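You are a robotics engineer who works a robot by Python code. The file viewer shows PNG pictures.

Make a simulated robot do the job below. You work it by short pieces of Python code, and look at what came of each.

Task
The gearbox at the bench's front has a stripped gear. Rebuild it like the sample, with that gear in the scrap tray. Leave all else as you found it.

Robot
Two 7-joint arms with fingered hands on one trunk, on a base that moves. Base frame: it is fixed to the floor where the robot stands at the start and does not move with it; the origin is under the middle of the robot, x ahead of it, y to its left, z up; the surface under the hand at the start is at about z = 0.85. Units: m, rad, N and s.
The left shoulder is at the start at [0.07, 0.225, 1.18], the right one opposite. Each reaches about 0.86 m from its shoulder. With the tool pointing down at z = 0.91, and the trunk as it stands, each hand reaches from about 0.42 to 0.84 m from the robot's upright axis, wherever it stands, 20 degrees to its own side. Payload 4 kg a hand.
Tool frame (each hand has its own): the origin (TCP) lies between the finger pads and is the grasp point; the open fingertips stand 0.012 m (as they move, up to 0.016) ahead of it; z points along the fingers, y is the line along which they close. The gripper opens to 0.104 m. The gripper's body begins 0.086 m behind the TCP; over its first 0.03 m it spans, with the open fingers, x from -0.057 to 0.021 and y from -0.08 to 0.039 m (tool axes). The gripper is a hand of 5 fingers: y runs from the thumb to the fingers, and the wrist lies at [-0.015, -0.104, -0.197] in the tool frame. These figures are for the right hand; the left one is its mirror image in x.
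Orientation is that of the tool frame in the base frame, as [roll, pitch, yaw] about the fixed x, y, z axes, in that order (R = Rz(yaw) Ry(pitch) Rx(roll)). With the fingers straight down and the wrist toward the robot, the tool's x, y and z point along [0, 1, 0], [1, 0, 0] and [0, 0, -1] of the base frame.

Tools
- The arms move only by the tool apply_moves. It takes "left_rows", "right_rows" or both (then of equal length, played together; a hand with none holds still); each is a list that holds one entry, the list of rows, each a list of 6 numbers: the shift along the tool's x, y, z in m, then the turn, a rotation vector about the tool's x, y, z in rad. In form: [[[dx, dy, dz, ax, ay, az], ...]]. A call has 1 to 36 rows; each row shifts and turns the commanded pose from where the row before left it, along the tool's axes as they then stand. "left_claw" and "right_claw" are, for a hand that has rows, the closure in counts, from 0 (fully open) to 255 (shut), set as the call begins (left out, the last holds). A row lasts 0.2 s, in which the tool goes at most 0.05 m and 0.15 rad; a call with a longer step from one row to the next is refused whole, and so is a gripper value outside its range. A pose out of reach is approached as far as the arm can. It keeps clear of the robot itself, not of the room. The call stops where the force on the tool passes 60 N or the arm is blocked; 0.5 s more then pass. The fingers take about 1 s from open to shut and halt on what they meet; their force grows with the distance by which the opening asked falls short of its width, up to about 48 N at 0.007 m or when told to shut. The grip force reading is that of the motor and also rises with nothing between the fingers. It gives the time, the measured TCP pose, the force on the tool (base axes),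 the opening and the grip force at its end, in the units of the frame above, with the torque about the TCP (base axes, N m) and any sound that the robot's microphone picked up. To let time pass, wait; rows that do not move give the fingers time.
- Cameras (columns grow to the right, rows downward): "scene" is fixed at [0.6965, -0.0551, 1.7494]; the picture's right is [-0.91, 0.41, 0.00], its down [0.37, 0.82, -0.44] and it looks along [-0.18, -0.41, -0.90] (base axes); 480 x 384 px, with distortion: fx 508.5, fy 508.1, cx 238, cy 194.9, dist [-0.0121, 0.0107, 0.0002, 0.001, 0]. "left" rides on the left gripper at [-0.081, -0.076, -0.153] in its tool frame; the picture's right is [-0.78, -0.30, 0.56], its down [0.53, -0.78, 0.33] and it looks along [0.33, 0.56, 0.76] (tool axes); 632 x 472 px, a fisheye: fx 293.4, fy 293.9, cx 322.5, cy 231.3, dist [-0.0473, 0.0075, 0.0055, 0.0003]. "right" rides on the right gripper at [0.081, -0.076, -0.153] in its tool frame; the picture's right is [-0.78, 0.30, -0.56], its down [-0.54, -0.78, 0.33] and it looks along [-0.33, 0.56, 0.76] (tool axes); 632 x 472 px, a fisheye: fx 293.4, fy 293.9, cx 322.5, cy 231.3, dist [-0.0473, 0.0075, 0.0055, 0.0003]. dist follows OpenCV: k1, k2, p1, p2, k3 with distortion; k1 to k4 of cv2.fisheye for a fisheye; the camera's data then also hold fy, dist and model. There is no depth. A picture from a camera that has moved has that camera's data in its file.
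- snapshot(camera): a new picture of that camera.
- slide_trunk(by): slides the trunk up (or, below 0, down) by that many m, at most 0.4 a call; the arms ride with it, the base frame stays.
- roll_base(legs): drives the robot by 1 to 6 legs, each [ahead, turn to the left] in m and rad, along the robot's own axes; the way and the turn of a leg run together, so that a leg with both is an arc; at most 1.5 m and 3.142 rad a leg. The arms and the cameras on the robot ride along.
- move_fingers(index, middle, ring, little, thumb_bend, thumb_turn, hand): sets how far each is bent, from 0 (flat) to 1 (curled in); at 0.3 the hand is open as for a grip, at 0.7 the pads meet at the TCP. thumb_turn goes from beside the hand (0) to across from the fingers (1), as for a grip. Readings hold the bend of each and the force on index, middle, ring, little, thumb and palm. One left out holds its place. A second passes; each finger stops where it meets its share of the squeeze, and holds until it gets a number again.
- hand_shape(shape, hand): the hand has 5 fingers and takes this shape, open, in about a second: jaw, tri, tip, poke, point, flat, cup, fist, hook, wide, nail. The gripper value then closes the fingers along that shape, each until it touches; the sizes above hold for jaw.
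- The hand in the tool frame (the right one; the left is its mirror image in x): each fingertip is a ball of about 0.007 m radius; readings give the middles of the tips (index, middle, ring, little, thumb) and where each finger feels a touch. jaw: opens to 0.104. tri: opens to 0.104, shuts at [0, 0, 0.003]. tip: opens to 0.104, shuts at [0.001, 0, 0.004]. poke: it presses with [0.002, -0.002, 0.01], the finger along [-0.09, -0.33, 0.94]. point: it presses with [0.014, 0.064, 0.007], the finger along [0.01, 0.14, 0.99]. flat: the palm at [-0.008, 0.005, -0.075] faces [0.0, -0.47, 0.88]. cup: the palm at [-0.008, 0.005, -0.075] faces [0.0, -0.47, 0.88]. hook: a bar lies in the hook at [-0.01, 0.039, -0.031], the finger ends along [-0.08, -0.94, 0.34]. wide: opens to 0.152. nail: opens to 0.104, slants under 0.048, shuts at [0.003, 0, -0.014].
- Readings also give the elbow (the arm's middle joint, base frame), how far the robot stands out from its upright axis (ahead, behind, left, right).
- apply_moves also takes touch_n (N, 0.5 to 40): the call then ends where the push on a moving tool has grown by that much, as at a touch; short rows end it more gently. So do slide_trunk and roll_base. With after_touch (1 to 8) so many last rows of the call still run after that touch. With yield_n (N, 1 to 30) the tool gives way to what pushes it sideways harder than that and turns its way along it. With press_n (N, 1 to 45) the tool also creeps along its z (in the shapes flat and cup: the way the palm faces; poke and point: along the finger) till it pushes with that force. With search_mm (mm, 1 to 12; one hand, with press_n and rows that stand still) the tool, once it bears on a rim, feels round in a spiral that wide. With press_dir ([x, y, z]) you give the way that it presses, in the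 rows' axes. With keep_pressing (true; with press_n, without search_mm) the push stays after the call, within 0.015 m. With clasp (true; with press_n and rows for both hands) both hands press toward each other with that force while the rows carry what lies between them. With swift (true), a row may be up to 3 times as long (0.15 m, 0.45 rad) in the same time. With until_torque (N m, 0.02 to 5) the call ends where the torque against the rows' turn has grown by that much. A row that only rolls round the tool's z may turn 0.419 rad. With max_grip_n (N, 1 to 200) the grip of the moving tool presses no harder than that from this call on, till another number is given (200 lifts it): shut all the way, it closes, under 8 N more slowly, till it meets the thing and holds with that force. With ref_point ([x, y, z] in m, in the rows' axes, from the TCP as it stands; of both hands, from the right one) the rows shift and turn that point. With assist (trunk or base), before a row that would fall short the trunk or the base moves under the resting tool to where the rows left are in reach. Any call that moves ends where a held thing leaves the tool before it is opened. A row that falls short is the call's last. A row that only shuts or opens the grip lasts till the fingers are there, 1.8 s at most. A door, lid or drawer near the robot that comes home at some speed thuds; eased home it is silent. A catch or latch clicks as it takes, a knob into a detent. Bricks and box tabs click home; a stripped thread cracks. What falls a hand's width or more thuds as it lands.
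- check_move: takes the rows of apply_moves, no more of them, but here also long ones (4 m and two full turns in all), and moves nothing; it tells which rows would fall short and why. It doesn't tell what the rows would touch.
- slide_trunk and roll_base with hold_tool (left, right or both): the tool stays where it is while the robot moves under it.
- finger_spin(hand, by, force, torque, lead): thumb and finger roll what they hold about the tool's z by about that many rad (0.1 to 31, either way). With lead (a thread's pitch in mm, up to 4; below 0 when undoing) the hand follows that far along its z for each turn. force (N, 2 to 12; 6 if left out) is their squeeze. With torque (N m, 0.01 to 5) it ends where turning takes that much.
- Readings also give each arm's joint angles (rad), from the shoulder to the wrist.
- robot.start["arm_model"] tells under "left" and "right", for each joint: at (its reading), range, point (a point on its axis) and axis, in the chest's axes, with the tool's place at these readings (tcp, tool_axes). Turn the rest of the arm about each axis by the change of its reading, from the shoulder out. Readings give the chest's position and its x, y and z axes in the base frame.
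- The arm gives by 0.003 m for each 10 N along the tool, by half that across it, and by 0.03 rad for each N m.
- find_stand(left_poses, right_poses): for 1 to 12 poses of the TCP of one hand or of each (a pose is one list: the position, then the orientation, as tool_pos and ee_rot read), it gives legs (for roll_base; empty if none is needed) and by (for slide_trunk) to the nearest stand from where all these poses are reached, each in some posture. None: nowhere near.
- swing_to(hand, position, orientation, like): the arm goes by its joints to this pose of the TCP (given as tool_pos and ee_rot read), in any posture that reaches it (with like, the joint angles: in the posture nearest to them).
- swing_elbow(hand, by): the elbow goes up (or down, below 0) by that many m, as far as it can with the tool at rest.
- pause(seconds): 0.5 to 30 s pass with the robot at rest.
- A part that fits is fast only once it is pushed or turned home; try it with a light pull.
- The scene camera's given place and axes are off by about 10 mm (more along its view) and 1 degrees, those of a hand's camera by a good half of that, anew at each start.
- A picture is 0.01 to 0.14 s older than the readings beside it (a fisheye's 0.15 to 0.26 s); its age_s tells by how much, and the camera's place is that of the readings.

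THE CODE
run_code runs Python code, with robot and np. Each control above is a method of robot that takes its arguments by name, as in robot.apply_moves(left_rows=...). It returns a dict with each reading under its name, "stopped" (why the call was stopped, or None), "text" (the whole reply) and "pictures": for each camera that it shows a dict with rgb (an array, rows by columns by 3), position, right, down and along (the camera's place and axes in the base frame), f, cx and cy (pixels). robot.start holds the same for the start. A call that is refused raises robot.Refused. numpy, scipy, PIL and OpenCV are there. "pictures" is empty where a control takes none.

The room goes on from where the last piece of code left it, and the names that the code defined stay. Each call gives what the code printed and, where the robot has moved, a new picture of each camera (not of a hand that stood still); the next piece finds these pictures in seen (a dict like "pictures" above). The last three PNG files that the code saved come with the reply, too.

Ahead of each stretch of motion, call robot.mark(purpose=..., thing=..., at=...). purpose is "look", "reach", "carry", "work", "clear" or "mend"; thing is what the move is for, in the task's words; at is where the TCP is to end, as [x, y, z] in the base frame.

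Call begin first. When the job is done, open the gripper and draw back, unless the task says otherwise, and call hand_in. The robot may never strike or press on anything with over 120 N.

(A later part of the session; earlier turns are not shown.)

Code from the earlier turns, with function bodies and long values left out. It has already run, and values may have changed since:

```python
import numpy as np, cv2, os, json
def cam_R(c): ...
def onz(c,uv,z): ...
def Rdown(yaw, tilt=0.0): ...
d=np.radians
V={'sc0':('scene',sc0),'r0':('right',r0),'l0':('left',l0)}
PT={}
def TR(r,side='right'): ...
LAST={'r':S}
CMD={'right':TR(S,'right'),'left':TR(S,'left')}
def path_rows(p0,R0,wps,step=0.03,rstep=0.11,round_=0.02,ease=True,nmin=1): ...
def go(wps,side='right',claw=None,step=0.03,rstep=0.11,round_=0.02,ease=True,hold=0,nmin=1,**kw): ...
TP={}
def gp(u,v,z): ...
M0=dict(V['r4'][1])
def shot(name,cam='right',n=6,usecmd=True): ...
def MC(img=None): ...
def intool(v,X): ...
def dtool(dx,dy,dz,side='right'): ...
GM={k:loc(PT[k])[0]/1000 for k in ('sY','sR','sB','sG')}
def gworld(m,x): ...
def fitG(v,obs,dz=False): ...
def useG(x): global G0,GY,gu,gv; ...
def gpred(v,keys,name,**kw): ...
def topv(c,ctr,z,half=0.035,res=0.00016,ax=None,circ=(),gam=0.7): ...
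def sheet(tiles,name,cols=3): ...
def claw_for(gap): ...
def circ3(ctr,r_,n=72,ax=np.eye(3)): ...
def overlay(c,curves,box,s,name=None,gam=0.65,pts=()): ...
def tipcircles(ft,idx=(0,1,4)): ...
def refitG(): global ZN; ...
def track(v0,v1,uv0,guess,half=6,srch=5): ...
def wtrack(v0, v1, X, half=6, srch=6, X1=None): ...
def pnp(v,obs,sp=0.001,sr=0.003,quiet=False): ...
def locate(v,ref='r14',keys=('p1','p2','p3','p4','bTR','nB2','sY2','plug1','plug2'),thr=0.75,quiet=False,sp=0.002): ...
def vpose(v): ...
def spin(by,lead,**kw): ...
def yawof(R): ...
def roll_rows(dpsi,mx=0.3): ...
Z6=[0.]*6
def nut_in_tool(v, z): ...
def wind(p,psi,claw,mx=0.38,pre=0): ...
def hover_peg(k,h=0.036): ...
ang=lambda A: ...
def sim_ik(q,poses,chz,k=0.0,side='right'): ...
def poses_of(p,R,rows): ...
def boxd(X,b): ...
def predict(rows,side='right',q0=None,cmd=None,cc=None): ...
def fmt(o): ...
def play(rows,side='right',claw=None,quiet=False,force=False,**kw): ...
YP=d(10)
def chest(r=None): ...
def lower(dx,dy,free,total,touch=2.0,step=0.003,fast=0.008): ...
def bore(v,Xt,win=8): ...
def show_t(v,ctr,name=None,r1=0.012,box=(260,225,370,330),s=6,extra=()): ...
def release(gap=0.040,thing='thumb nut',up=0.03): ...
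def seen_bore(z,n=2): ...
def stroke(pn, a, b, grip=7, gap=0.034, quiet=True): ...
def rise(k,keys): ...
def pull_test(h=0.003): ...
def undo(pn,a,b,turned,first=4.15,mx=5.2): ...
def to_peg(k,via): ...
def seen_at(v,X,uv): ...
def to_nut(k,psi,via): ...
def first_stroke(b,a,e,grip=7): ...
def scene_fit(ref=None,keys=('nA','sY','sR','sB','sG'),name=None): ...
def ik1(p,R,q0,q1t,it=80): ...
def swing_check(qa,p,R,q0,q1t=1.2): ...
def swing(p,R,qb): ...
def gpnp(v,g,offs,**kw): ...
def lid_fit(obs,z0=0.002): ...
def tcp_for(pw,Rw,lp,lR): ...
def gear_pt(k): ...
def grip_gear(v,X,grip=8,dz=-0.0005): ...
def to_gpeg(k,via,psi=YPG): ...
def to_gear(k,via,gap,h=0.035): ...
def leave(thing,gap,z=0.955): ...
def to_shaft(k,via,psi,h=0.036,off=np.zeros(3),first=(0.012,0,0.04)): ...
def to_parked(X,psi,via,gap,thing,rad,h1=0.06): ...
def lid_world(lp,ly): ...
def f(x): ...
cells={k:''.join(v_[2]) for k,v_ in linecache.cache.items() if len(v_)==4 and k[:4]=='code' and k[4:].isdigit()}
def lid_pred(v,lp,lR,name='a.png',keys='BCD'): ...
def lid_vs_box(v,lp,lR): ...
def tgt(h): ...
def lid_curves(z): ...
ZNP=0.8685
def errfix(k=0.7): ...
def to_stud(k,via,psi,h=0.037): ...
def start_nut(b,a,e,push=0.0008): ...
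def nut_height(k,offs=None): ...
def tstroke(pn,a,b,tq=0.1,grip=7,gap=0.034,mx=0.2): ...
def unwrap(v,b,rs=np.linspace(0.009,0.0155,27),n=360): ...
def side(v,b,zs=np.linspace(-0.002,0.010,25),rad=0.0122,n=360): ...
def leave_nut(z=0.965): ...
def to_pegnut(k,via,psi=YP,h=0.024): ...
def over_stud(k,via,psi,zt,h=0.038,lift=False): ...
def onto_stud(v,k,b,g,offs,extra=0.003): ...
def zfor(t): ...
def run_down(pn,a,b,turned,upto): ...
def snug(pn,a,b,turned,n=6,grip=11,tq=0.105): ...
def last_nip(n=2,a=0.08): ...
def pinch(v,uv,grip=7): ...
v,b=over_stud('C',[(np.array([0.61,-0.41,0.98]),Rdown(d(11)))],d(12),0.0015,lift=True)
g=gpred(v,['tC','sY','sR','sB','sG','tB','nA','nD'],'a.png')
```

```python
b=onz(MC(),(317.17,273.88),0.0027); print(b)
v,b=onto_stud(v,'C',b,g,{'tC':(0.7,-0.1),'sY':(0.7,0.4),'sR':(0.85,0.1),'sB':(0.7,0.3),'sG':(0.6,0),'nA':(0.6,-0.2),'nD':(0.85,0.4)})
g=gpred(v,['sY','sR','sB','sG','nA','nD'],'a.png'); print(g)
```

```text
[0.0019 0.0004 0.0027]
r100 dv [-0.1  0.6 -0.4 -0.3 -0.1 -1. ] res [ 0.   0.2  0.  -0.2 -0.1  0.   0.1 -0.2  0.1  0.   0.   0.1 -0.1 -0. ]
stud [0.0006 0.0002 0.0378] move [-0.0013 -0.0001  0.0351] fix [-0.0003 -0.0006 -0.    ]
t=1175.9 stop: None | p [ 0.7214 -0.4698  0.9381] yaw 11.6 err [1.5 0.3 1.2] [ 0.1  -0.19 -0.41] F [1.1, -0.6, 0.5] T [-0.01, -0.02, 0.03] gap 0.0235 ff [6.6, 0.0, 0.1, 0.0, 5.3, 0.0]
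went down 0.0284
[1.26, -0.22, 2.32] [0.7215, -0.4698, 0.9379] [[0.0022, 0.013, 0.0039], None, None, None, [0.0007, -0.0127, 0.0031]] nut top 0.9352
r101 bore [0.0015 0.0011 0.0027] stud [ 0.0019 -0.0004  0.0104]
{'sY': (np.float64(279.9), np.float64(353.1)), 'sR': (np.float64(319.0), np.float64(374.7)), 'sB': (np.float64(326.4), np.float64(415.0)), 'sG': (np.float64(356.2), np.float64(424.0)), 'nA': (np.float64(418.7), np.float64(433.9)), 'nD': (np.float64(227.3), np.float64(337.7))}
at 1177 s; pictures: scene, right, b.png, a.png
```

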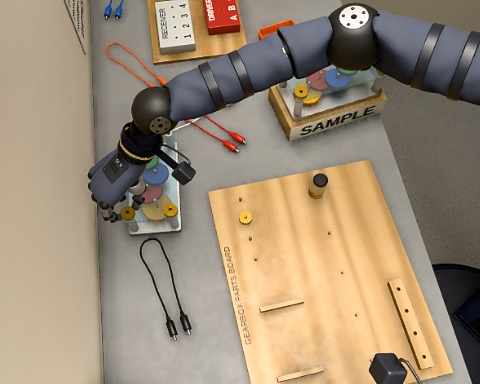

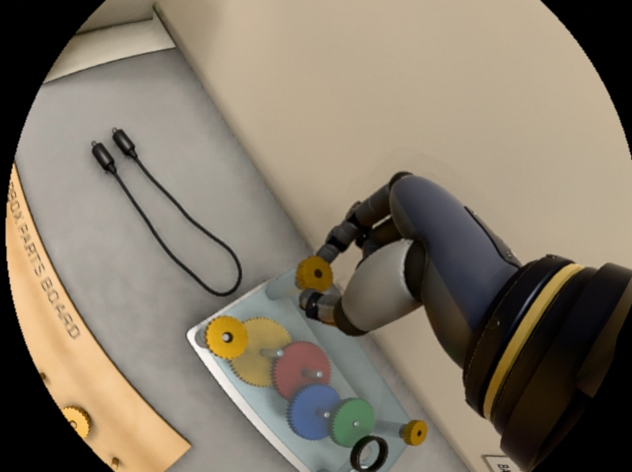

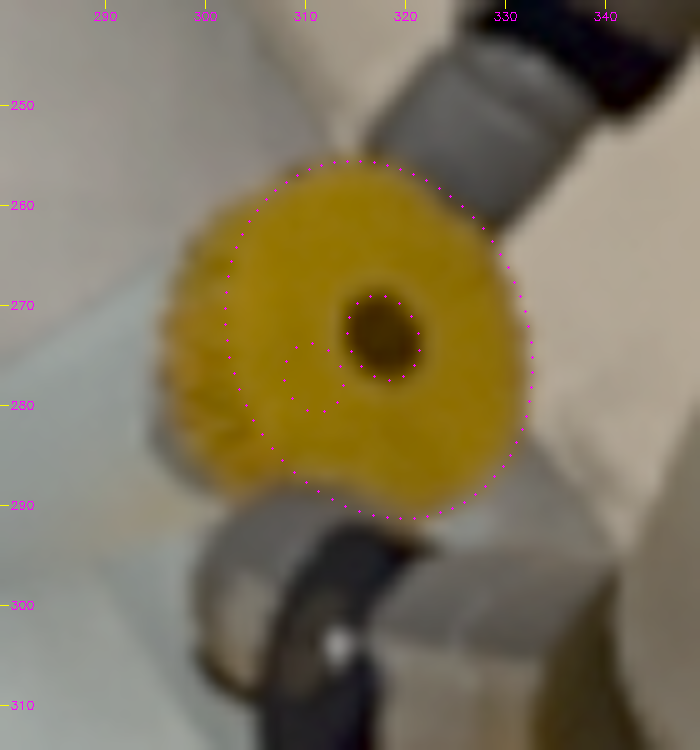

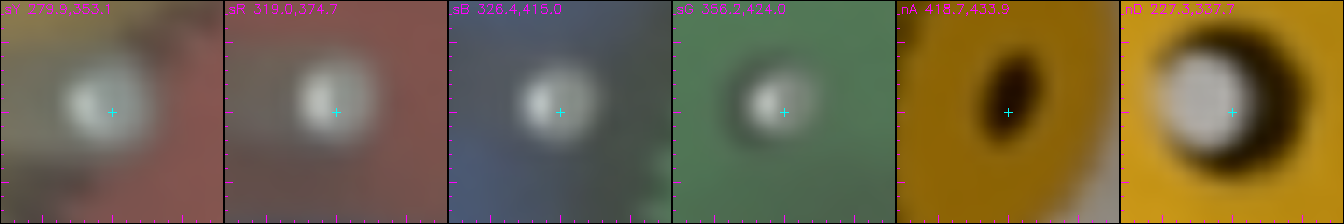

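```python
b=np.array([0.002,0.0005,0.0015])
pC=start_nut(b,d(11.6),d(-70),push=0.0); turned=d(82); print(pC,gp(*GM['tC']))
pC=pC+[-0.001,0,0]
pC,turned=run_down(pC,d(12),d(-70),turned,2.0)
r=play([Z6]*2,quiet=True); print(turned/2/np.pi,pC,r['right_joint angles'],r['chest position']); v=nut_height('C')
g=gpred(v,['sY','sR','sB','sG','nD','nA','tB'],'a.png'); print(g)
```

```text
t=1178.3 stop: None | p [ 0.7171 -0.4676  0.9378] yaw -70.4 err [-0.8  0.6  1.1] [-0.02 -0.01 -0.4 ] F [-1.7, -0.1, 1.1] T [-0.03, 0.04, 0.04] gap 0.0231 ff [5.8, 0.1, 0.0, 0.0, 6.7, 0.1]
[[0.001, 0.0167, 0.0039], [0.0003, -0.0194, 0.0034]]
[ 0.7211 -0.4679  0.9365] [ 0.7203 -0.4684  0.9273]
t=1184 open 0.0347 F[-0.1, 0.7, -0.1] | F[-3.0, 0.8, -0.5] Tz 0.02 ff [4.9 7.1] tips [-0.0003  0.016   0.0038] [-0.0021 -0.02    0.0033] z 0.9374 ez 1.21  []
t=1190 open 0.0353 F[-0.7, 0.2, 0.4] | F[-3.7, 0.4, 0.2] Tz 0.01 ff [4.6 7.3] tips [0.0003 0.017  0.0039] [-0.0009 -0.0197  0.0031] z 0.9374 ez 1.21  []
t=1195 open 0.0345 F[-0.9, 0.3, -0.6] | F[-0.3, 2.2, 0.2] Tz 0.04 ff [5.  7.6] tips [0.0002 0.017  0.0025] [ 0.0006 -0.0192  0.0032] z 0.9360 ez 1.21  []
t=1201 open 0.0364 F[0.3, -1.3, 0.2] | F[-1.3, 2.5, 0.8] Tz 0.01 ff [5.3 6.9] tips [-0.0003  0.0166  0.0045] [-0.0013 -0.0189  0.0027] z 0.9367 ez 1.21  []
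t=1207 open 0.0347 F[0.1, 0.3, 0.6] | F[-1.3, -0.9, 1.0] Tz 0.02 ff [6.9 7.1] tips [-0.0004  0.017   0.0043] [-0.0016 -0.019   0.0036] z 0.9366 ez 1.21  []
t=1212 open 0.0327 F[0.4, -0.2, -0.7] | F[-0.9, 1.3, -0.9] Tz -0.01 ff [6.  7.5] tips [0.0005 0.017  0.0039] [-0.0001 -0.0195  0.0026] z 0.9363 ez 1.21  []
t=1219 open 0.0321 F[-0.1, 0.3, -0.3] | F[-0.7, 1.2, -0.6] Tz 0.02 ff [6.2 7.7] tips [0.     0.0173 0.0047] [ 0.0007 -0.0191  0.0034] z 0.9355 ez 1.22  []
t=1225 open 0.0337 F[0.0, -0.5, -0.1] | F[-0.5, 0.8, -0.1] Tz 0.04 ff [6.  6.9] tips [0.001  0.0169 0.0044] [-0.001  -0.0192  0.0029] z 0.9362 ez 1.22  []
2.05 [ 0.719  -0.4673  0.9365] [1.478, 1.033, -1.815, 0.991, 1.037, -1.251, 1.642] [-0.0002, -0.0006, 1.2427]
r102 bore [319.8592 274.5408] [ 0.0011 -0.0005  0.    ] above tight 0.0033 [-0.2543 -0.6338]
{'sY': (np.float64(355.5), np.float64(316.0)), 'sR': (np.float64(372.1), np.float64(284.6)), 'sB': (np.float64(397.0), np.float64(286.7)), 'sG': (np.float64(405.6), np.float64(262.8)), 'nD': (np.float64(361.2), np.float64(367.7)), 'nA': (np.float64(429.8), np.float64(216.5)), 'tB': (np.float64(451.9), np.float64(277.6))}
at 1226 s; pictures: scene, right, b.png, a.png
```

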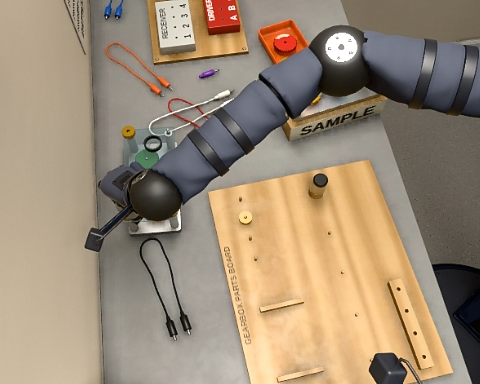

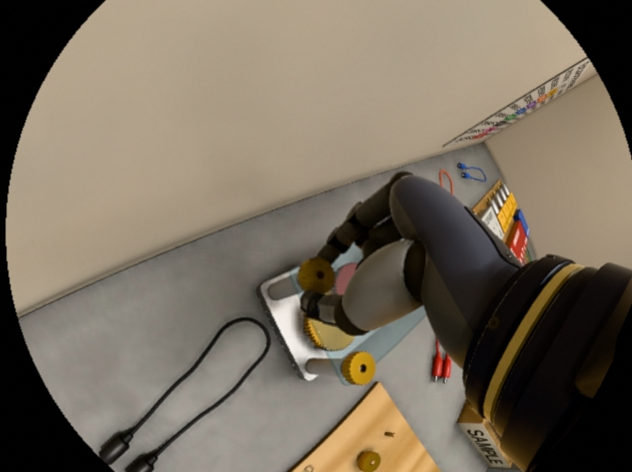

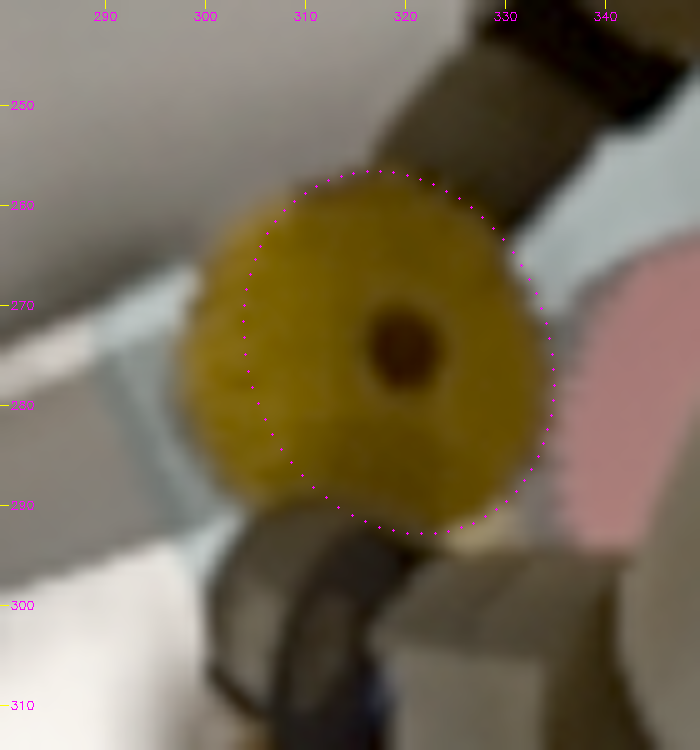

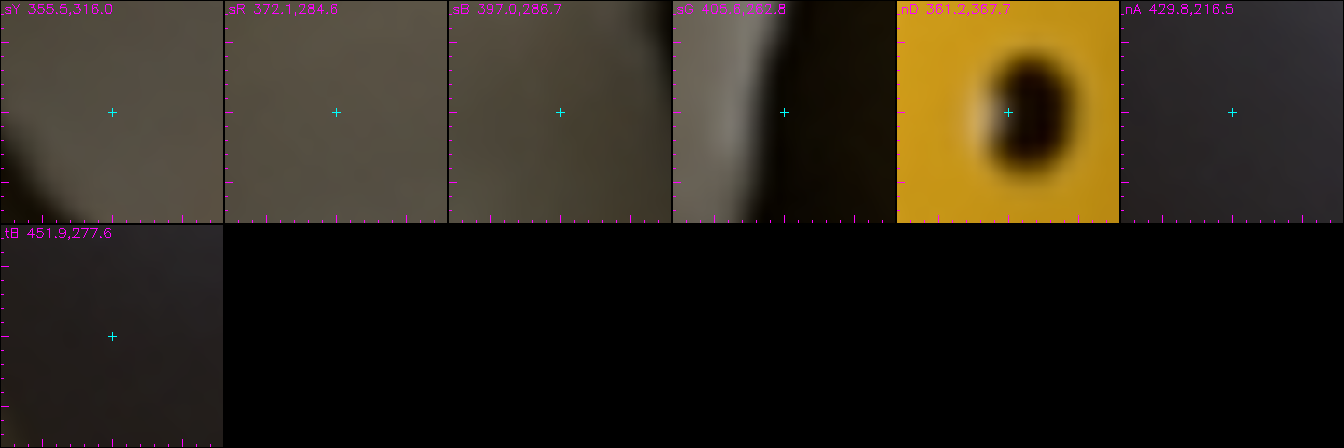

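```python
def zfor(t): return max(0.9340,0.9362-0.001*t/2/np.pi)
pC,turned=run_down(pC,d(12),d(-70),turned,4.05); print(turned/2/np.pi,pC)
turned=snug(pC,d(12),d(-62),turned)
if last_nip()<0.085: print('NOT YET TIGHT')
v=nut_height('C'); g=gpred(v,['sY','sR','sB','sG','nD','nA'],'a.png'); print(g,LAST['r']['right_joint angles'])
```

```text
t=1231 open 0.0347 F[0.0, -0.5, -1.0] | F[-0.5, 0.8, -0.3] Tz 0.02 ff [6.1 6.7] tips [-0.0001  0.0175  0.0037] [-0.0012 -0.0191  0.0032] z 0.9343 ez 1.22  []
t=1237 open 0.0329 F[0.4, -0.4, -0.5] | F[-2.2, 1.1, -0.1] Tz 0.01 ff [6.  7.8] tips [-0.0002  0.0166  0.0035] [-0.0009 -0.0191  0.0029] z 0.9343 ez 1.23  []
t=1243 open 0.0319 F[0.5, 0.1, -0.5] | F[-1.3, 2.4, -0.4] Tz 0.06 ff [5.9 8. ] tips [0.0006 0.0172 0.0036] [-0.001  -0.0191  0.0028] z 0.9353 ez 1.23  []
t=1249 open 0.0352 F[-0.5, 0.6, 0.3] | F[3.0, -0.4, 0.5] Tz 0.01 ff [8.2 6.9] tips [-0.0004  0.0174  0.0037] [-0.0001 -0.0192  0.0035] z 0.9349 ez 1.23  []
t=1255 open 0.0339 F[1.0, 1.0, 0.5] | F[-1.7, 1.5, 0.2] Tz 0.00 ff [5.2 7.3] tips [0.0008 0.0179 0.0042] [-0.0014 -0.0181  0.0032] z 0.9358 ez 1.23  []
t=1261 open 0.0334 F[0.7, -0.3, 0.0] | F[-1.4, 0.5, -0.1] Tz -0.01 ff [5.7 7.3] tips [0.     0.019  0.0041] [-0.0001 -0.0173  0.0029] z 0.9363 ez 1.22  []
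t=1267 open 0.0320 F[-0.1, 0.1, -0.4] | F[-0.9, 2.4, 0.1] Tz 0.04 ff [5.7 8. ] tips [0.     0.0177 0.0029] [-0.0013 -0.0183  0.0033] z 0.9341 ez 1.23  []
t=1272 open 0.0346 F[-0.2, 0.4, 0.3] | F[1.6, 1.4, 0.6] Tz 0.00 ff [5.9 6.5] tips [-0.0002  0.0182  0.0037] [ 0.0005 -0.0178  0.0039] z 0.9337 ez 1.23  []
t=1278 open 0.0362 F[-0.2, 0.0, 0.2] | F[0.1, 0.5, 0.2] Tz 0.01 ff [5.3 6. ] tips [-0.0001  0.0179  0.0039] [-0.0007 -0.0174  0.0032] z 0.9337 ez 1.23  []
4.1 [ 0.7189 -0.4665  0.9365]
t=1285 yaw -62 F[-1.2, 1.2, -0.1] T [-0.01, -0.01, 0.06] ff [ 8.6 10.6] tips [-0.0001  0.0166  0.0047] [ 0.0002 -0.0178  0.0031] z 0.9347  []
t=1292 yaw -39 F[0.0, -1.1, -0.9] T [-0.02, 0.05, 0.07] ff [10.2 10.7] tips [-0.0001  0.0172  0.0045] [-0.0014 -0.0185  0.0026] z 0.9353 stopped in row 11 (right hand): the torque grew by the amount asked; the commanded pose is now the measured one []
turns 4.45 [-0.01, 0.01, 0.07] [-0.76, -1.24, -0.19] [0.7196, -0.4681, 0.9353] [[-0.0003, 0.013, 0.0041], None, None, None, [0.0007, -0.0128, 0.0032]]
Tz [0.12, 0.14, 0.14] [-0.5, -0.6, 0.1] [11.0, 0.0, 0.0, 0.0, 10.2, 0.0] [0.719, -0.4668, 0.9344] [[0.0, 0.0139, 0.0037], None, None, None, [0.0012, -0.0126, 0.0039]]
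r103 bore [320.0859 274.6417] [ 0.0009 -0.0004  0.    ] above tight -0.0010 [-0.3495 -0.8447]
{'sY': (np.float64(347.8), np.float64(335.4)), 'sR': (np.float64(374.5), np.float64(313.2)), 'sB': (np.float64(399.5), np.float64(326.1)), 'sG': (np.float64(415.0), np.float64(307.5)), 'nD': (np.float64(335.1), np.float64(381.9)), 'nA': (np.float64(450.9), np.float64(271.2))} [1.546, 1.145, -1.953, 1.133, 1.052, -0.97, 1.4]
at 1294 s; pictures: scene, right, b.png, a.png
```

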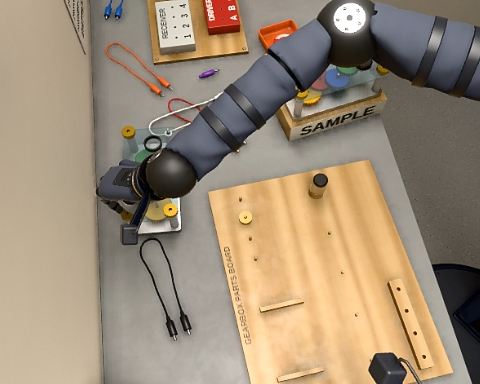

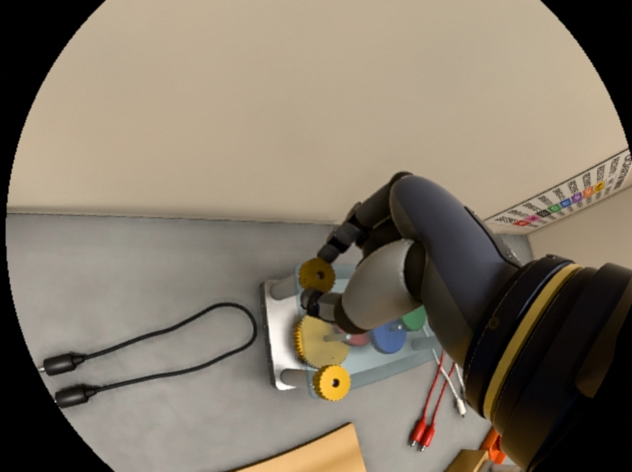

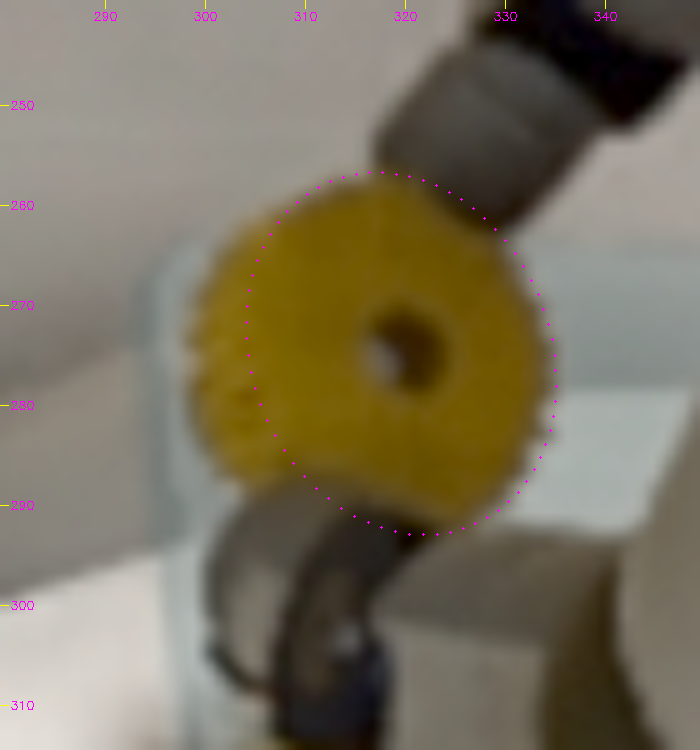

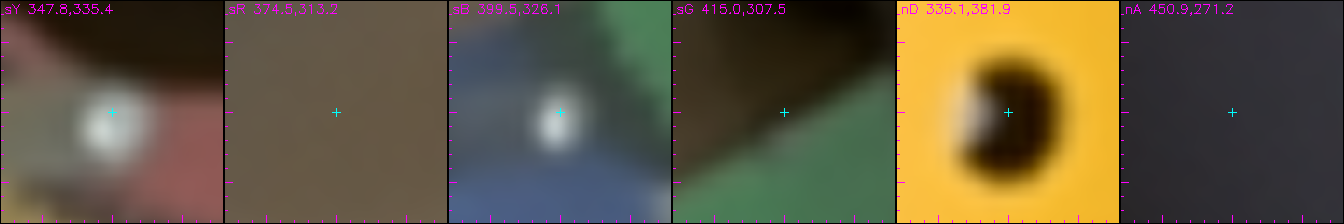

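```python
leave_nut(0.962)
v,Xt=to_pegnut('p3',[(np.array([0.66,-0.45,0.968]),Rdown(d(-30))),(np.array([0.55,-0.41,0.95]),Rdown(d(4)))])
p=np.r_[PT['p3'][:2],0.871]; R=Rdown(YP); X=gp(*GM['tB'])
r0=path_rows(*CMD['right'],[(p,R)])
for a,e in [(-5,-100),(-15,-105),(5,-90),(-25,-115)]:
    rows=r0+path_rows(p,R,[(p+[0,0,0.05],R),(np.array([0.55,-0.50,0.98]),Rdown(d(a/2))),(X+[0,0,0.06],Rdown(d(a))),(X+[0,0,0.008],Rdown(d(a)))],0.026,0.13,0.015)
    print(a,e,fmt(predict(rows))); o=predict(rows+roll_rows(d(e-a),0.15)); print('   ',fmt(o),o['elbow'])
    o=predict(rows+(roll_rows(d(e-a),0.15)+roll_rows(d(a-e),0.15))*4); print('   ',fmt(o),o['elbow'])
```

```text
[0.0, 0.0, 0.1, 0.0, 0.1, 0.1] [-0.6, 0.6, 0.7]
t=1296.5 stop: None | p [ 0.7175 -0.4654  0.9619] yaw -48.6 err [-2.   2.8 -0.1] [ 0.09  0.02 -0.11] F [-0.5, -0.4, -0.2] T [0.01, 0.02, -0.03] gap 0.0416 ff [0.1, 0.1, 0.0, 0.1, 0.1, 0.0]
clr 0.075 wall 0.032 err 0.0000 ez 1.23 mg 0.40(j3) dq 0.07 q [ 1.58  1.74 -2.16  1.86  0.98 -0.42  0.58]
t=1299.6 stop: None | p [ 0.5173 -0.3972  0.8918] yaw 10.0 err [-2.2  2.  -0.7] [-0.25  0.11  0.04] F [-0.4, -0.5, -0.5] T [0.02, 0.0, -0.02] gap 0.0352 ff [0.1, 0.1, 0.0, 0.1, 0.0, 0.0]
[1.552, 1.775, -2.059, 1.915, 1.044, -0.494, 0.522] [0.1598, -0.5275, 1.233]
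r104 pred [-0.0026  0.0018  0.0231] [307.4562 281.1133]
-5 -100 clr 0.077 wall 0.110 err 0.0000 ez 1.23 mg 0.44(j3) dq 0.05 q [ 1.61  1.64 -1.99  1.14  1.92 -0.59 -0.3 ]
    clr 0.077 wall 0.057 err 0.0000 ez 1.23 mg 0.44(j3) dq 0.13 q [ 1.54  1.33 -1.92  1.09  1.1  -1.39  1.9 ] [ 0.3004 -0.4802  1.233 ]
    clr 0.077 wall 0.057 err 0.0000 ez 1.23 mg 0.44(j3) dq 0.13 q [ 1.58  1.64 -1.96  1.14  1.93 -0.59 -0.3 ] [ 0.2072 -0.52    1.2354]
-15 -105 clr 0.077 wall 0.111 err 0.0000 ez 1.23 mg 0.44(j3) dq 0.05 q [ 1.59  1.66 -1.96  1.23  1.62 -0.58  0.12]
    clr 0.077 wall 0.050 err 0.0000 ez 1.23 mg 0.44(j3) dq 0.11 q [ 1.53  1.3  -1.93  1.03  1.14 -1.43  1.95] [ 0.3098 -0.474   1.2319]
    clr 0.077 wall 0.050 err 0.0000 ez 1.23 mg 0.44(j3) dq 0.11 q [ 1.57  1.66 -1.94  1.23  1.62 -0.58  0.12] [ 0.2019 -0.5213  1.2357]
5 -90 clr 0.077 wall 0.105 err 0.0000 ez 1.23 mg 0.44(j3) dq 0.06 q [ 1.63  1.61 -2.04  1.04  2.2  -0.66 -0.68]
    clr 0.077 wall 0.073 err 0.0000 ez 1.23 mg 0.44(j3) dq 0.15 q [ 1.55  1.4  -1.92  1.18  1.04 -1.31  1.8 ] [ 0.282  -0.4909  1.2346]
    clr 0.077 wall 0.073 err 0.0000 ez 1.23 mg 0.44(j3) dq 0.16 q [ 1.59  1.61 -2.    1.04  2.2  -0.66 -0.68] [ 0.2177 -0.5171  1.2349]
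-25 -115 clr 0.077 wall 0.111 err 0.0000 ez 1.23 mg 0.44(j3) dq 0.05 q [ 1.58  1.66 -1.95  1.29  1.36 -0.63  0.51]
    clr 0.077 wall 0.038 err 0.0000 ez 1.23 mg 0.44(j3) dq 0.09 q [ 1.51  1.22 -1.93  0.9   1.21 -1.5   2.03] [ 0.3291 -0.4598  1.2285]
    clr 0.077 wall 0.038 err 0.0000 ez 1.23 mg 0.44(j3) dq 0.09 q [ 1.59  1.66 -1.95  1.29  1.36 -0.63  0.51] [ 0.2014 -0.5214  1.2353]
at 1300 s; pictures: scene, right, a.png
```

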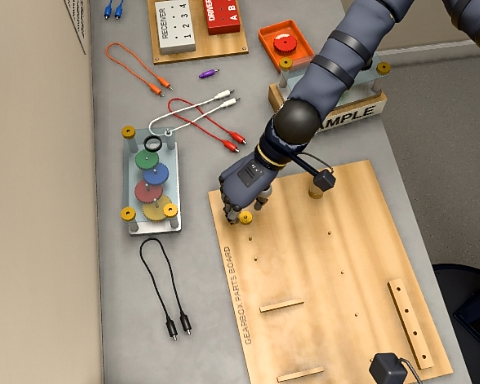

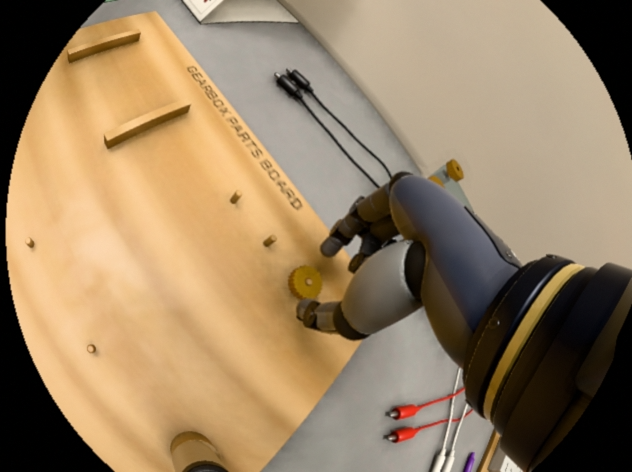

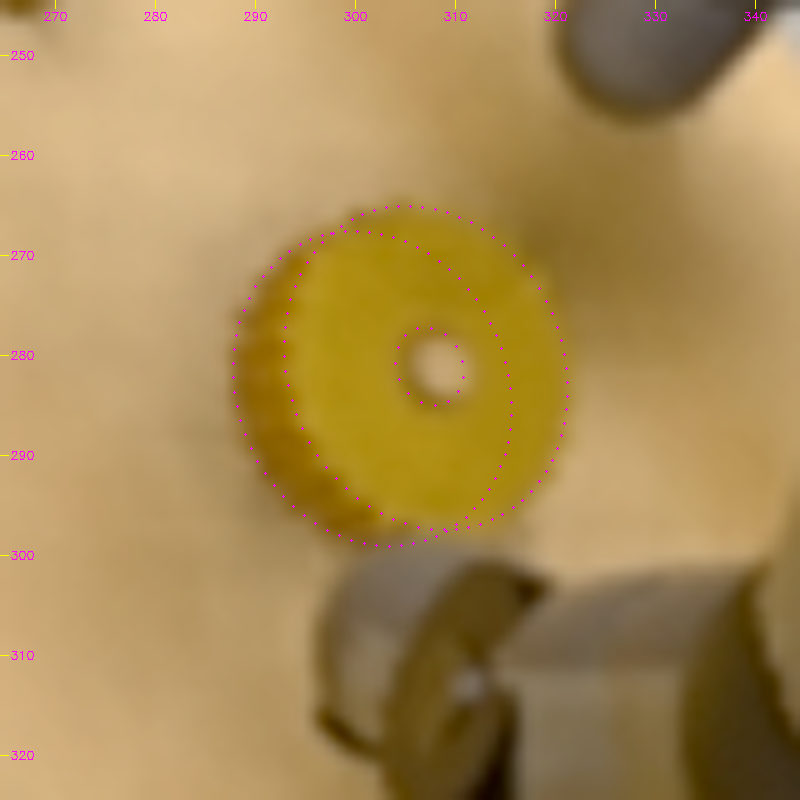

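```python
def pinch(v,uv,grip=7):
    pm,Rm=TR(LAST['r']); b=onz(MC(),uv,pm[2]-ZNP); W=pm+Rm@b; f=errfix(0.5); print('nut in tool',b,'fix',f)
    dz=CMD['right'][0][2]-0.8709
    r=go([dtool(b[0]+f[0],b[1]+f[1],0.008),dtool(b[0]+f[0],b[1]+f[1],dz)],step=0.006,round_=0.001,ease=False,touch_n=4)
    if r['stopped'] and r['right_tool_pos'][2]>0.873: raise RuntimeError('touched early')
    pm,Rm=TR(r); e=Rm.T@(W-pm); print('left over',e)
    w=[float(0.8*e[0]) if abs(e[0])>0.001 else 0,float(0.8*e[1]) if abs(e[1])>0.001 else 0,float(np.clip(pm[2]-0.8715,0,0.0015)),0,0,0]
    r=play([w]+[Z6]*3,claw=255,max_grip_n=grip); print([r['right_fingertips'][i] for i in (0,4)],r.get('right_touch'))
    assert 0.015<r['right_finger_gap']<0.027
    return r
r=pinch(v,(307.7,281.4))
v,b=over_stud('B',[(np.array([0.55,-0.50,0.98]),Rdown(d(-3)))],d(-10),0.0015,lift=True)
g=gpred(v,['tB','sY','sR','sB','sG','nA','nC','nD'],'a.png'); print(g)
```

```text
nut in tool [-0.0029  0.0018  0.0233] fix [ 0.0011 -0.0012 -0.    ]
t=1300.9 stop: None | p [ 0.5199 -0.3981  0.8706] yaw 10.0 err [-0.5  2.8 -0.3] [-0.14  0.13  0.04] F [0.6, -0.4, -0.3] T [0.03, -0.02, 0.0] gap 0.0352 ff [0.0, 0.1, 0.0, 0.0, 0.0, 0.0]
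left over [-0.0017 -0.0006  0.0021]
t=1302.1 stop: None | p [ 0.5198 -0.3998  0.8715] yaw 10.0 err [-0.9  2.4  0.6] [-0.25  0.11  0.04] F [-0.7, -0.7, 0.3] T [0.02, 0.02, 0.0] gap 0.0195 ff [6.0, 0.0, 0.0, 0.1, 6.5, 0.1]
[[0.0002, 0.017, 0.0035], [0.0, -0.0179, 0.0026]] [[0.0013, 0.0133, 0.0038], None, None, None, [0.0015, -0.0124, 0.0024]]
21 clr 0.078 wall 0.111 err 0.0000 ez 1.23 mg 0.47(j3) dq 0.05 q [ 1.62  1.68 -1.88  1.22  1.69 -0.68 -0.06]
t=1306.4 stop: None | p [ 0.5879 -0.6059  0.9656] yaw -9.9 err [-2.   3.1  0.3] [0.03 0.15 0.1 ] F [0.8, 0.4, -0.6] T [-0.02, -0.01, -0.02] gap 0.0204 ff [6.9, 0.1, 0.0, 0.0, 7.0, 0.1]
[1.616, 1.691, -1.88, 1.239, 1.677, -0.677, -0.04] [0.1909, -0.5203, 1.2412] [[0.0003, 0.0185, 0.0043], [0.0016, -0.0177, 0.0028]] [[0.0012, 0.0129, 0.0044], None, None, None, [0.001, -0.0118, 0.0029]]
r105 bore [318.0164 272.7425] [0.0021 0.0008 0.0015] stud [-0.0017  0.0026  0.0387] [296.6841 283.6413]
{'tB': (np.float64(296.7), np.float64(283.6)), 'sY': (np.float64(184.1), np.float64(153.4)), 'sR': (np.float64(220.4), np.float64(167.5)), 'sB': (np.float64(234.5), np.float64(200.9)), 'sG': (np.float64(267.9), np.float64(211.4)), 'nA': (np.float64(337.2), np.float64(218.5)), 'nC': (np.float64(200.3), np.float64(93.8)), 'nD': (np.float64(137.7), np.float64(134.8))}
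at 1306 s; pictures: scene, right, b.png, a.png
```

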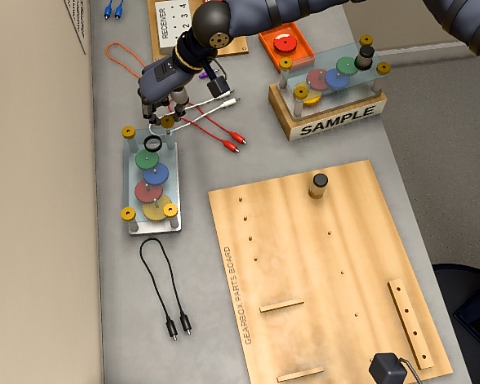

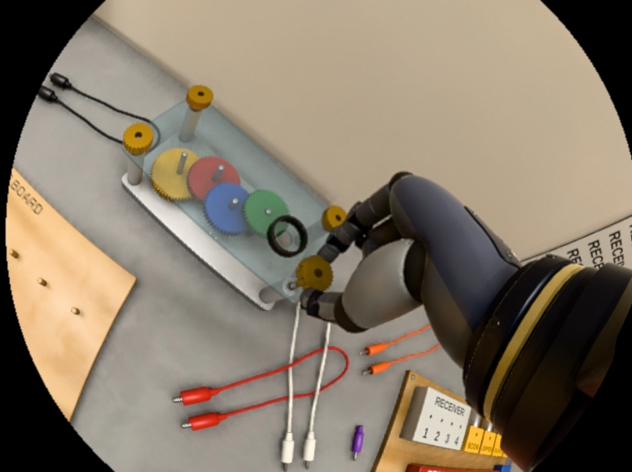

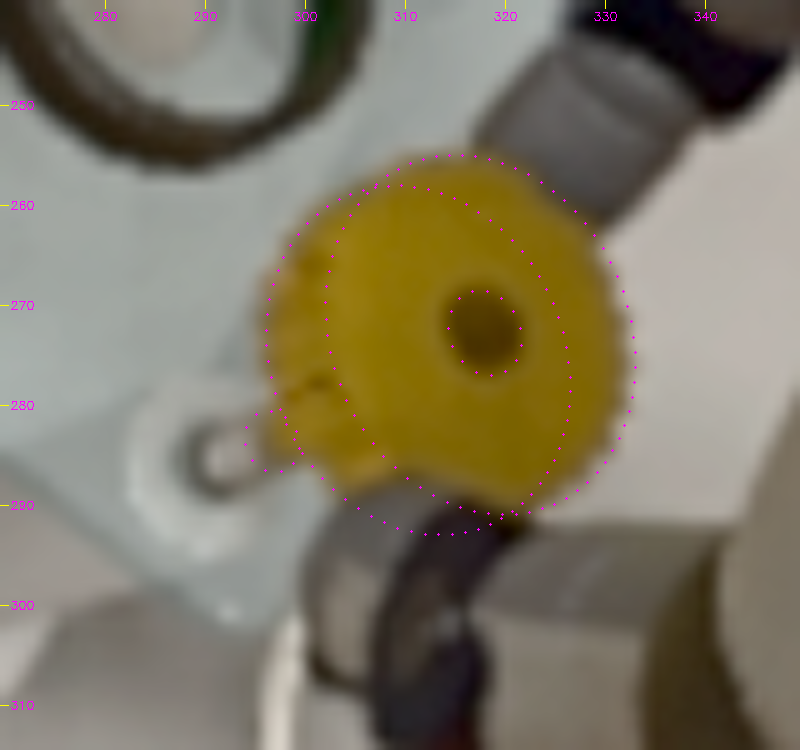

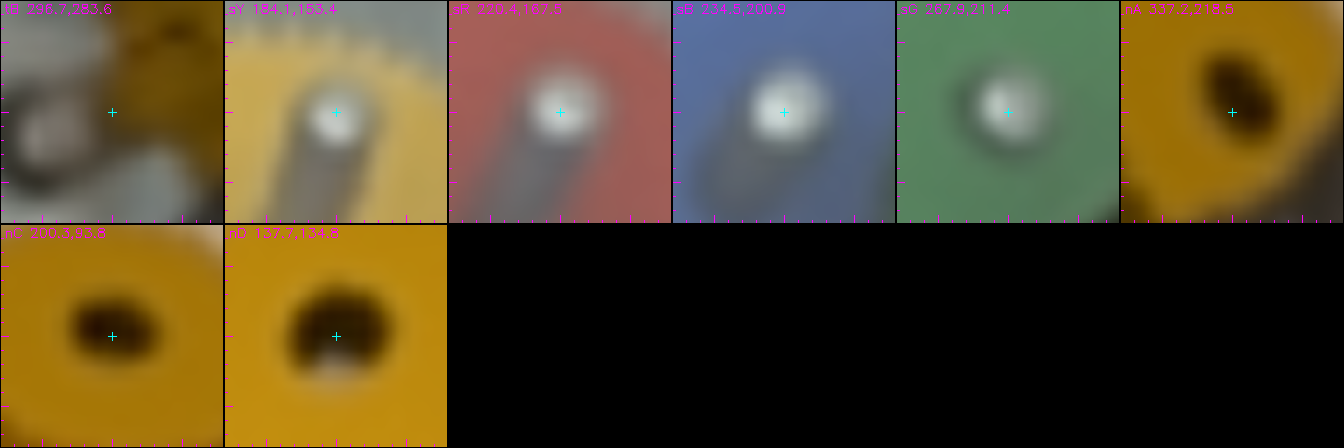

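```python
b=onz(MC(),(318.02,272.74),0.002); print(b)
gpnp(v,g,{'sY':(0,0.1),'sR':(0.4,-0.6),'sB':(0.4,-0.5),'sG':(0.4,-0.6),'nA':(0.65,-1.0),'nC':(0.2,-0.4),'nD':(0.2,0.2)})
t_=intool(v,gp(*GM['tB']))[0]; pm,Rm=TR(LAST['r']); W=pm+Rm@t_; f=errfix(0.25); e=t_-b; print('stud',t_,'move',e,'fix',f)
r=go([dtool(e[0]+f[0],e[1]+f[1],0.010),dtool(e[0]+f[0],e[1]+f[1],e[2]-0.0155)],step=0.006,round_=0.001,ease=False)
pm,Rm=TR(r); e=Rm.T@(W-pm)-b; print('left over',e)
rows=[[float(0.8*e[0]),float(0.8*e[1]),0.001,0,0,0]]+[[0,0,0.002,0,0,0]]*int(np.ceil((e[2]-0.0097+0.002)/0.002))
r=play(rows,touch_n=2.5)
r=play([Z6]*3,quiet=True); print(r['right_mean force'],r['right_tool_pos'],r.get('right_touch'),'nut top %.4f'%(r['right_tool_pos'][2]-b[2]))
v='r%d'%len(V); shot(v,n=3,usecmd=False); u,b=bore(v,b); t_=intool(v,gp(*GM['tB']))[0]; print(v,'bore',b,'stud',t_)
overlay(MC(V[v][1]['rgb']),[circ3(b,0.0127),circ3(b,0.003,16),circ3(t_,0.0025,12)],(280,240,350,315),10,'b.png')
g=gpred(v,['sY','sR','sB','sG','nA','nC','nD'],'a.png'); print(g)
```

```text
[0.0019 0.0011 0.002 ]
r105 dv [-0.1  0.1 -0.1  2.6  1.  -3.4] res [ 0.3 -0.3 -0.1  0.2  0.   0.   0.1  0.1 -0.2  0.1 -0.2  0.1 -0.1 -0.3]
stud [-0.0019  0.0033  0.0382] move [-0.0038  0.0022  0.0362] fix [ 0.0006 -0.0008 -0.    ]
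t=1307.6 stop: None | p [ 0.5895 -0.6098  0.9431] yaw -9.9 err [-1.3  2.6 -1.5] [0.03 0.15 0.1 ] F [0.6, 0.0, 0.2] T [-0.01, -0.05, -0.02] gap 0.0204 ff [6.9, 0.0, 0.1, 0.1, 7.0, 0.0]
left over [-0.0002 -0.0001  0.0137]
t=1309.4 stop: stopped in row 5 (right hand): the force on the tool changed by as much as  | p [ 0.5893 -0.6108  0.9376] yaw -10.0 err [-1.4  1.8  0. ] [ 0.03  0.15 -0.02] F [-1.4, -2.2, 1.1] T [0.01, 0.0, 0.01] gap 0.0206 ff [7.3, 0.0, 0.0, 0.0, 7.8, 0.0]
[-1.39, -1.45, 0.13] [0.5894, -0.6108, 0.9376] [[0.0009, 0.0135, 0.004], None, None, None, [0.0014, -0.012, 0.004]] nut top 0.9356
r106 bore [0.0014 0.0013 0.002 ] stud [-0.1621 -0.0992 -0.0331]
{'sY': (np.float64(370.8), np.float64(409.1)), 'sR': (np.float64(398.5), np.float64(408.2)), 'sB': (np.float64(410.3), np.float64(421.2)), 'sG': (np.float64(438.9), np.float64(418.1)), 'nA': (np.float64(493.5), np.float64(392.0)), 'nC': (np.float64(373.6), np.float64(374.6)), 'nD': (np.float64(331.9), np.float64(402.5))}
at 1310 s; pictures: scene, right, b.png, a.png
```

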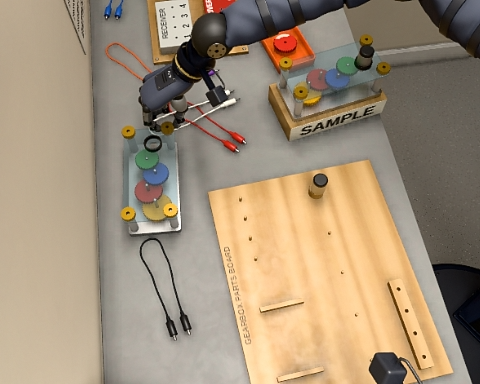

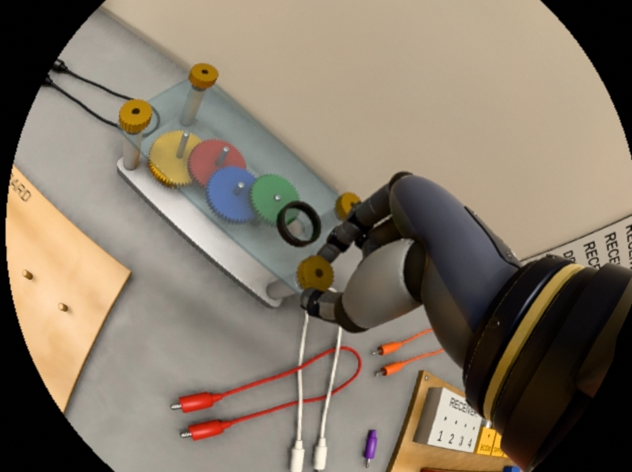

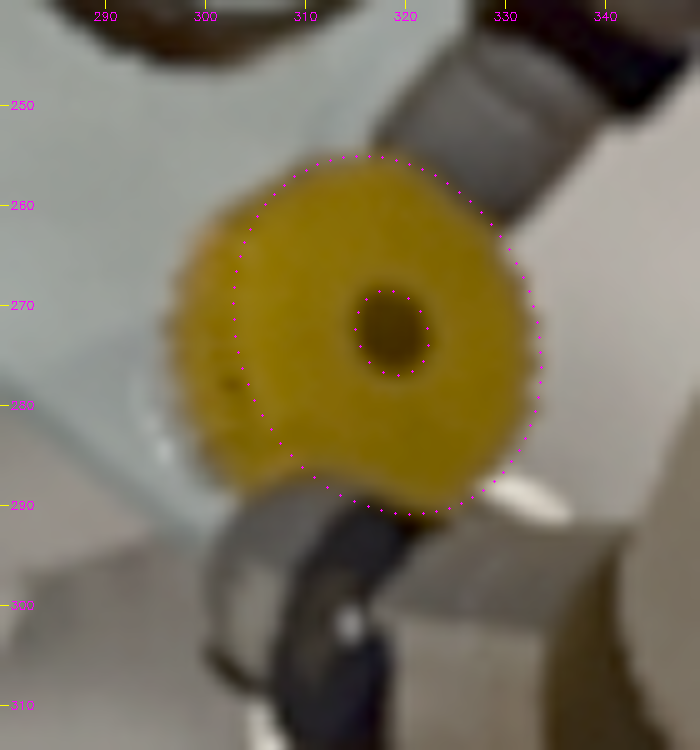

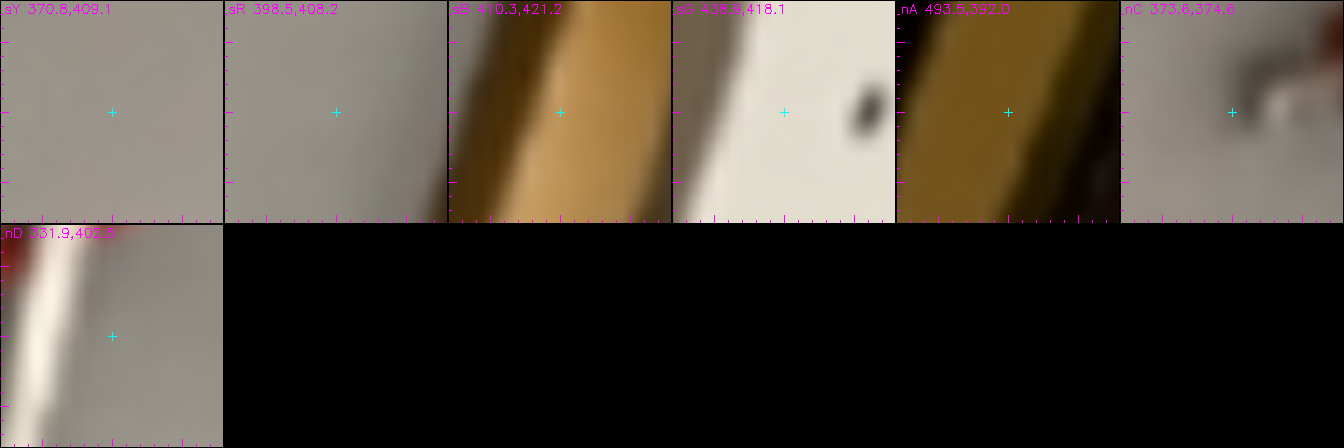

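```python
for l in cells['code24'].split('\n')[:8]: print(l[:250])
Rm=cam_R(M0); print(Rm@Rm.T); U_,_,Vt_=np.linalg.svd(Rm); Rm=U_@Vt_
v='r%d'%len(V); shot(v,n=3,usecmd=False); t_=intool(v,gp(*GM['tB']))[0]; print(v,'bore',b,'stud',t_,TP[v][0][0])
g=gpred(v,['sY','sR','sB','sG','nA','nC','nD'],'a.png'); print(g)
```

```text
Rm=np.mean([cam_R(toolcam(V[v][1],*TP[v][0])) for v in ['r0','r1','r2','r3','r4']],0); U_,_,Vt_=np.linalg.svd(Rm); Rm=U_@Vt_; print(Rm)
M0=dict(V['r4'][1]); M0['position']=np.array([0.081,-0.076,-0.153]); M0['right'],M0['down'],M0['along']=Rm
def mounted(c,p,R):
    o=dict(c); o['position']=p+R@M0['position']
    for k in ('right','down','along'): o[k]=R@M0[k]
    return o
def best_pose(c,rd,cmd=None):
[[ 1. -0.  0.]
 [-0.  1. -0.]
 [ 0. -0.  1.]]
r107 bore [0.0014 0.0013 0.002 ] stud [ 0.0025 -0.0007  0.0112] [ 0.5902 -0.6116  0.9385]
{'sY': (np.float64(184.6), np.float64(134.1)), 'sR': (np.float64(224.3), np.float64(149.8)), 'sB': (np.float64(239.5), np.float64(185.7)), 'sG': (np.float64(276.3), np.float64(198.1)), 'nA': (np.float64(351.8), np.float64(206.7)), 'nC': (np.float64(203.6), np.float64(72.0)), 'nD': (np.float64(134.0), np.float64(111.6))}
at 1310 s; pictures: a.png
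```

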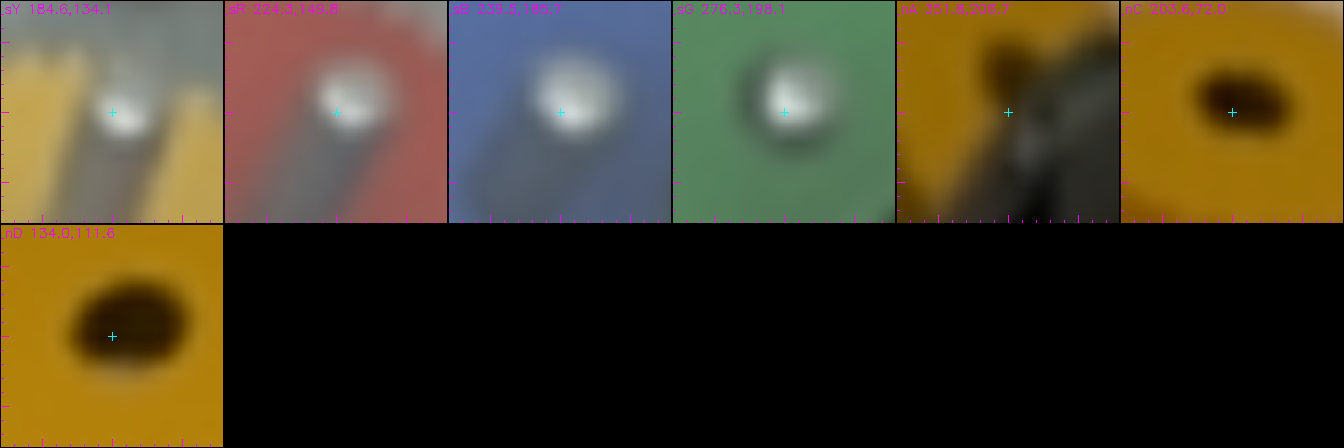

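```python
pB=start_nut(b,d(-10),d(-103),push=0.0008); turned=d(93); print(pB,gp(*GM['tB']))
pB=np.array([0.5906,-0.6108,0.9365])
pB,turned=run_down(pB,d(-10),d(-103),turned,2.0)
r=play([Z6]*2,quiet=True); print(turned/2/np.pi,pB,r['right_joint angles'],r['chest position']); v=nut_height('B')
g=gpred(v,['sY','sR','sB','sG','nD','nA','nC'],'a.png'); print(g)
```

```text
t=1312.0 stop: None | p [ 0.5881 -0.6072  0.9373] yaw -102.9 err [-3.2  2.6  0.8] [ 0.26 -0.06  0.11] F [-4.0, 1.0, -0.2] T [-0.02, 0.02, 0.03] gap 0.0208 ff [6.5, 0.0, 0.0, 0.0, 7.8, 0.0]
[[0.0003, 0.0185, 0.0043], [-0.0006, -0.0175, 0.0029]]
[ 0.5905 -0.6099  0.9365] [ 0.5899 -0.609   0.9273]
t=1318 open 0.0341 F[-0.3, 0.2, 0.0] | F[0.7, 2.6, 0.2] Tz 0.03 ff [4.8 7. ] tips [0.0007 0.0181 0.0045] [-0.0007 -0.018   0.0026] z 0.9372 ez 1.22  []
t=1324 open 0.0342 F[0.4, -0.1, -0.4] | F[-1.8, 2.8, 0.2] Tz -0.01 ff [5.3 7.1] tips [-0.0004  0.0187  0.0049] [-0.0007 -0.0177  0.003 ] z 0.9357 ez 1.22  []
t=1330 open 0.0353 F[-0.4, 1.1, -0.7] | F[2.6, -0.6, 0.8] Tz 0.05 ff [6.5 7. ] tips [0.0002 0.0181 0.0033] [-0.0004 -0.0182  0.0031] z 0.9356 ez 1.22  []
t=1335 open 0.0327 F[0.6, 0.6, 0.1] | F[2.1, -0.9, 0.4] Tz -0.02 ff [7.2 7.3] tips [-0.0005  0.0171  0.0032] [ 0.0004 -0.0175  0.004 ] z 0.9364 ez 1.22  []
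t=1341 open 0.0325 F[-0.2, -0.1, -0.2] | F[1.1, 0.7, -0.2] Tz 0.00 ff [7.3 7.7] tips [-0.0002  0.0175  0.0045] [-0.0002 -0.0196  0.0029] z 0.9338 ez 1.21  []
t=1347 open 0.0317 F[0.0, 0.3, -0.6] | F[-0.3, 0.4, 0.2] Tz 0.07 ff [7.9 7.6] tips [0.0014 0.0167 0.0043] [-0.0003 -0.0193  0.0035] z 0.9347 ez 1.21  []
t=1353 open 0.0341 F[1.1, -0.7, 0.3] | F[0.8, 1.2, 0.5] Tz 0.03 ff [6.2 7.1] tips [0.001  0.0175 0.0042] [ 0.0001 -0.0178  0.0028] z 0.9338 ez 1.20  []
2.066666666666667 [ 0.5909 -0.6103  0.9365] [1.087, 1.321, -1.288, 1.068, 0.929, -1.527, 1.878] [0.0003, 0.001, 1.2402]
r108 bore [321.4363 273.6371] [0.0002 0.0008 0.    ] above tight 0.0024 [-0.4298 -1.0497]
{'sY': (np.float64(171.1), np.float64(434.2)), 'sR': (np.float64(172.0), np.float64(379.7)), 'sB': (np.float64(216.1), np.float64(353.5)), 'sG': (np.float64(217.8), np.float64(303.6)), 'nD': (np.float64(202.3), np.float64(506.8)), 'nA': (np.float64(230.3), np.float64(202.8)), 'nC': (np.float64(76.8), np.float64(445.1))}
at 1354 s; pictures: scene, right, b.png, a.png
```

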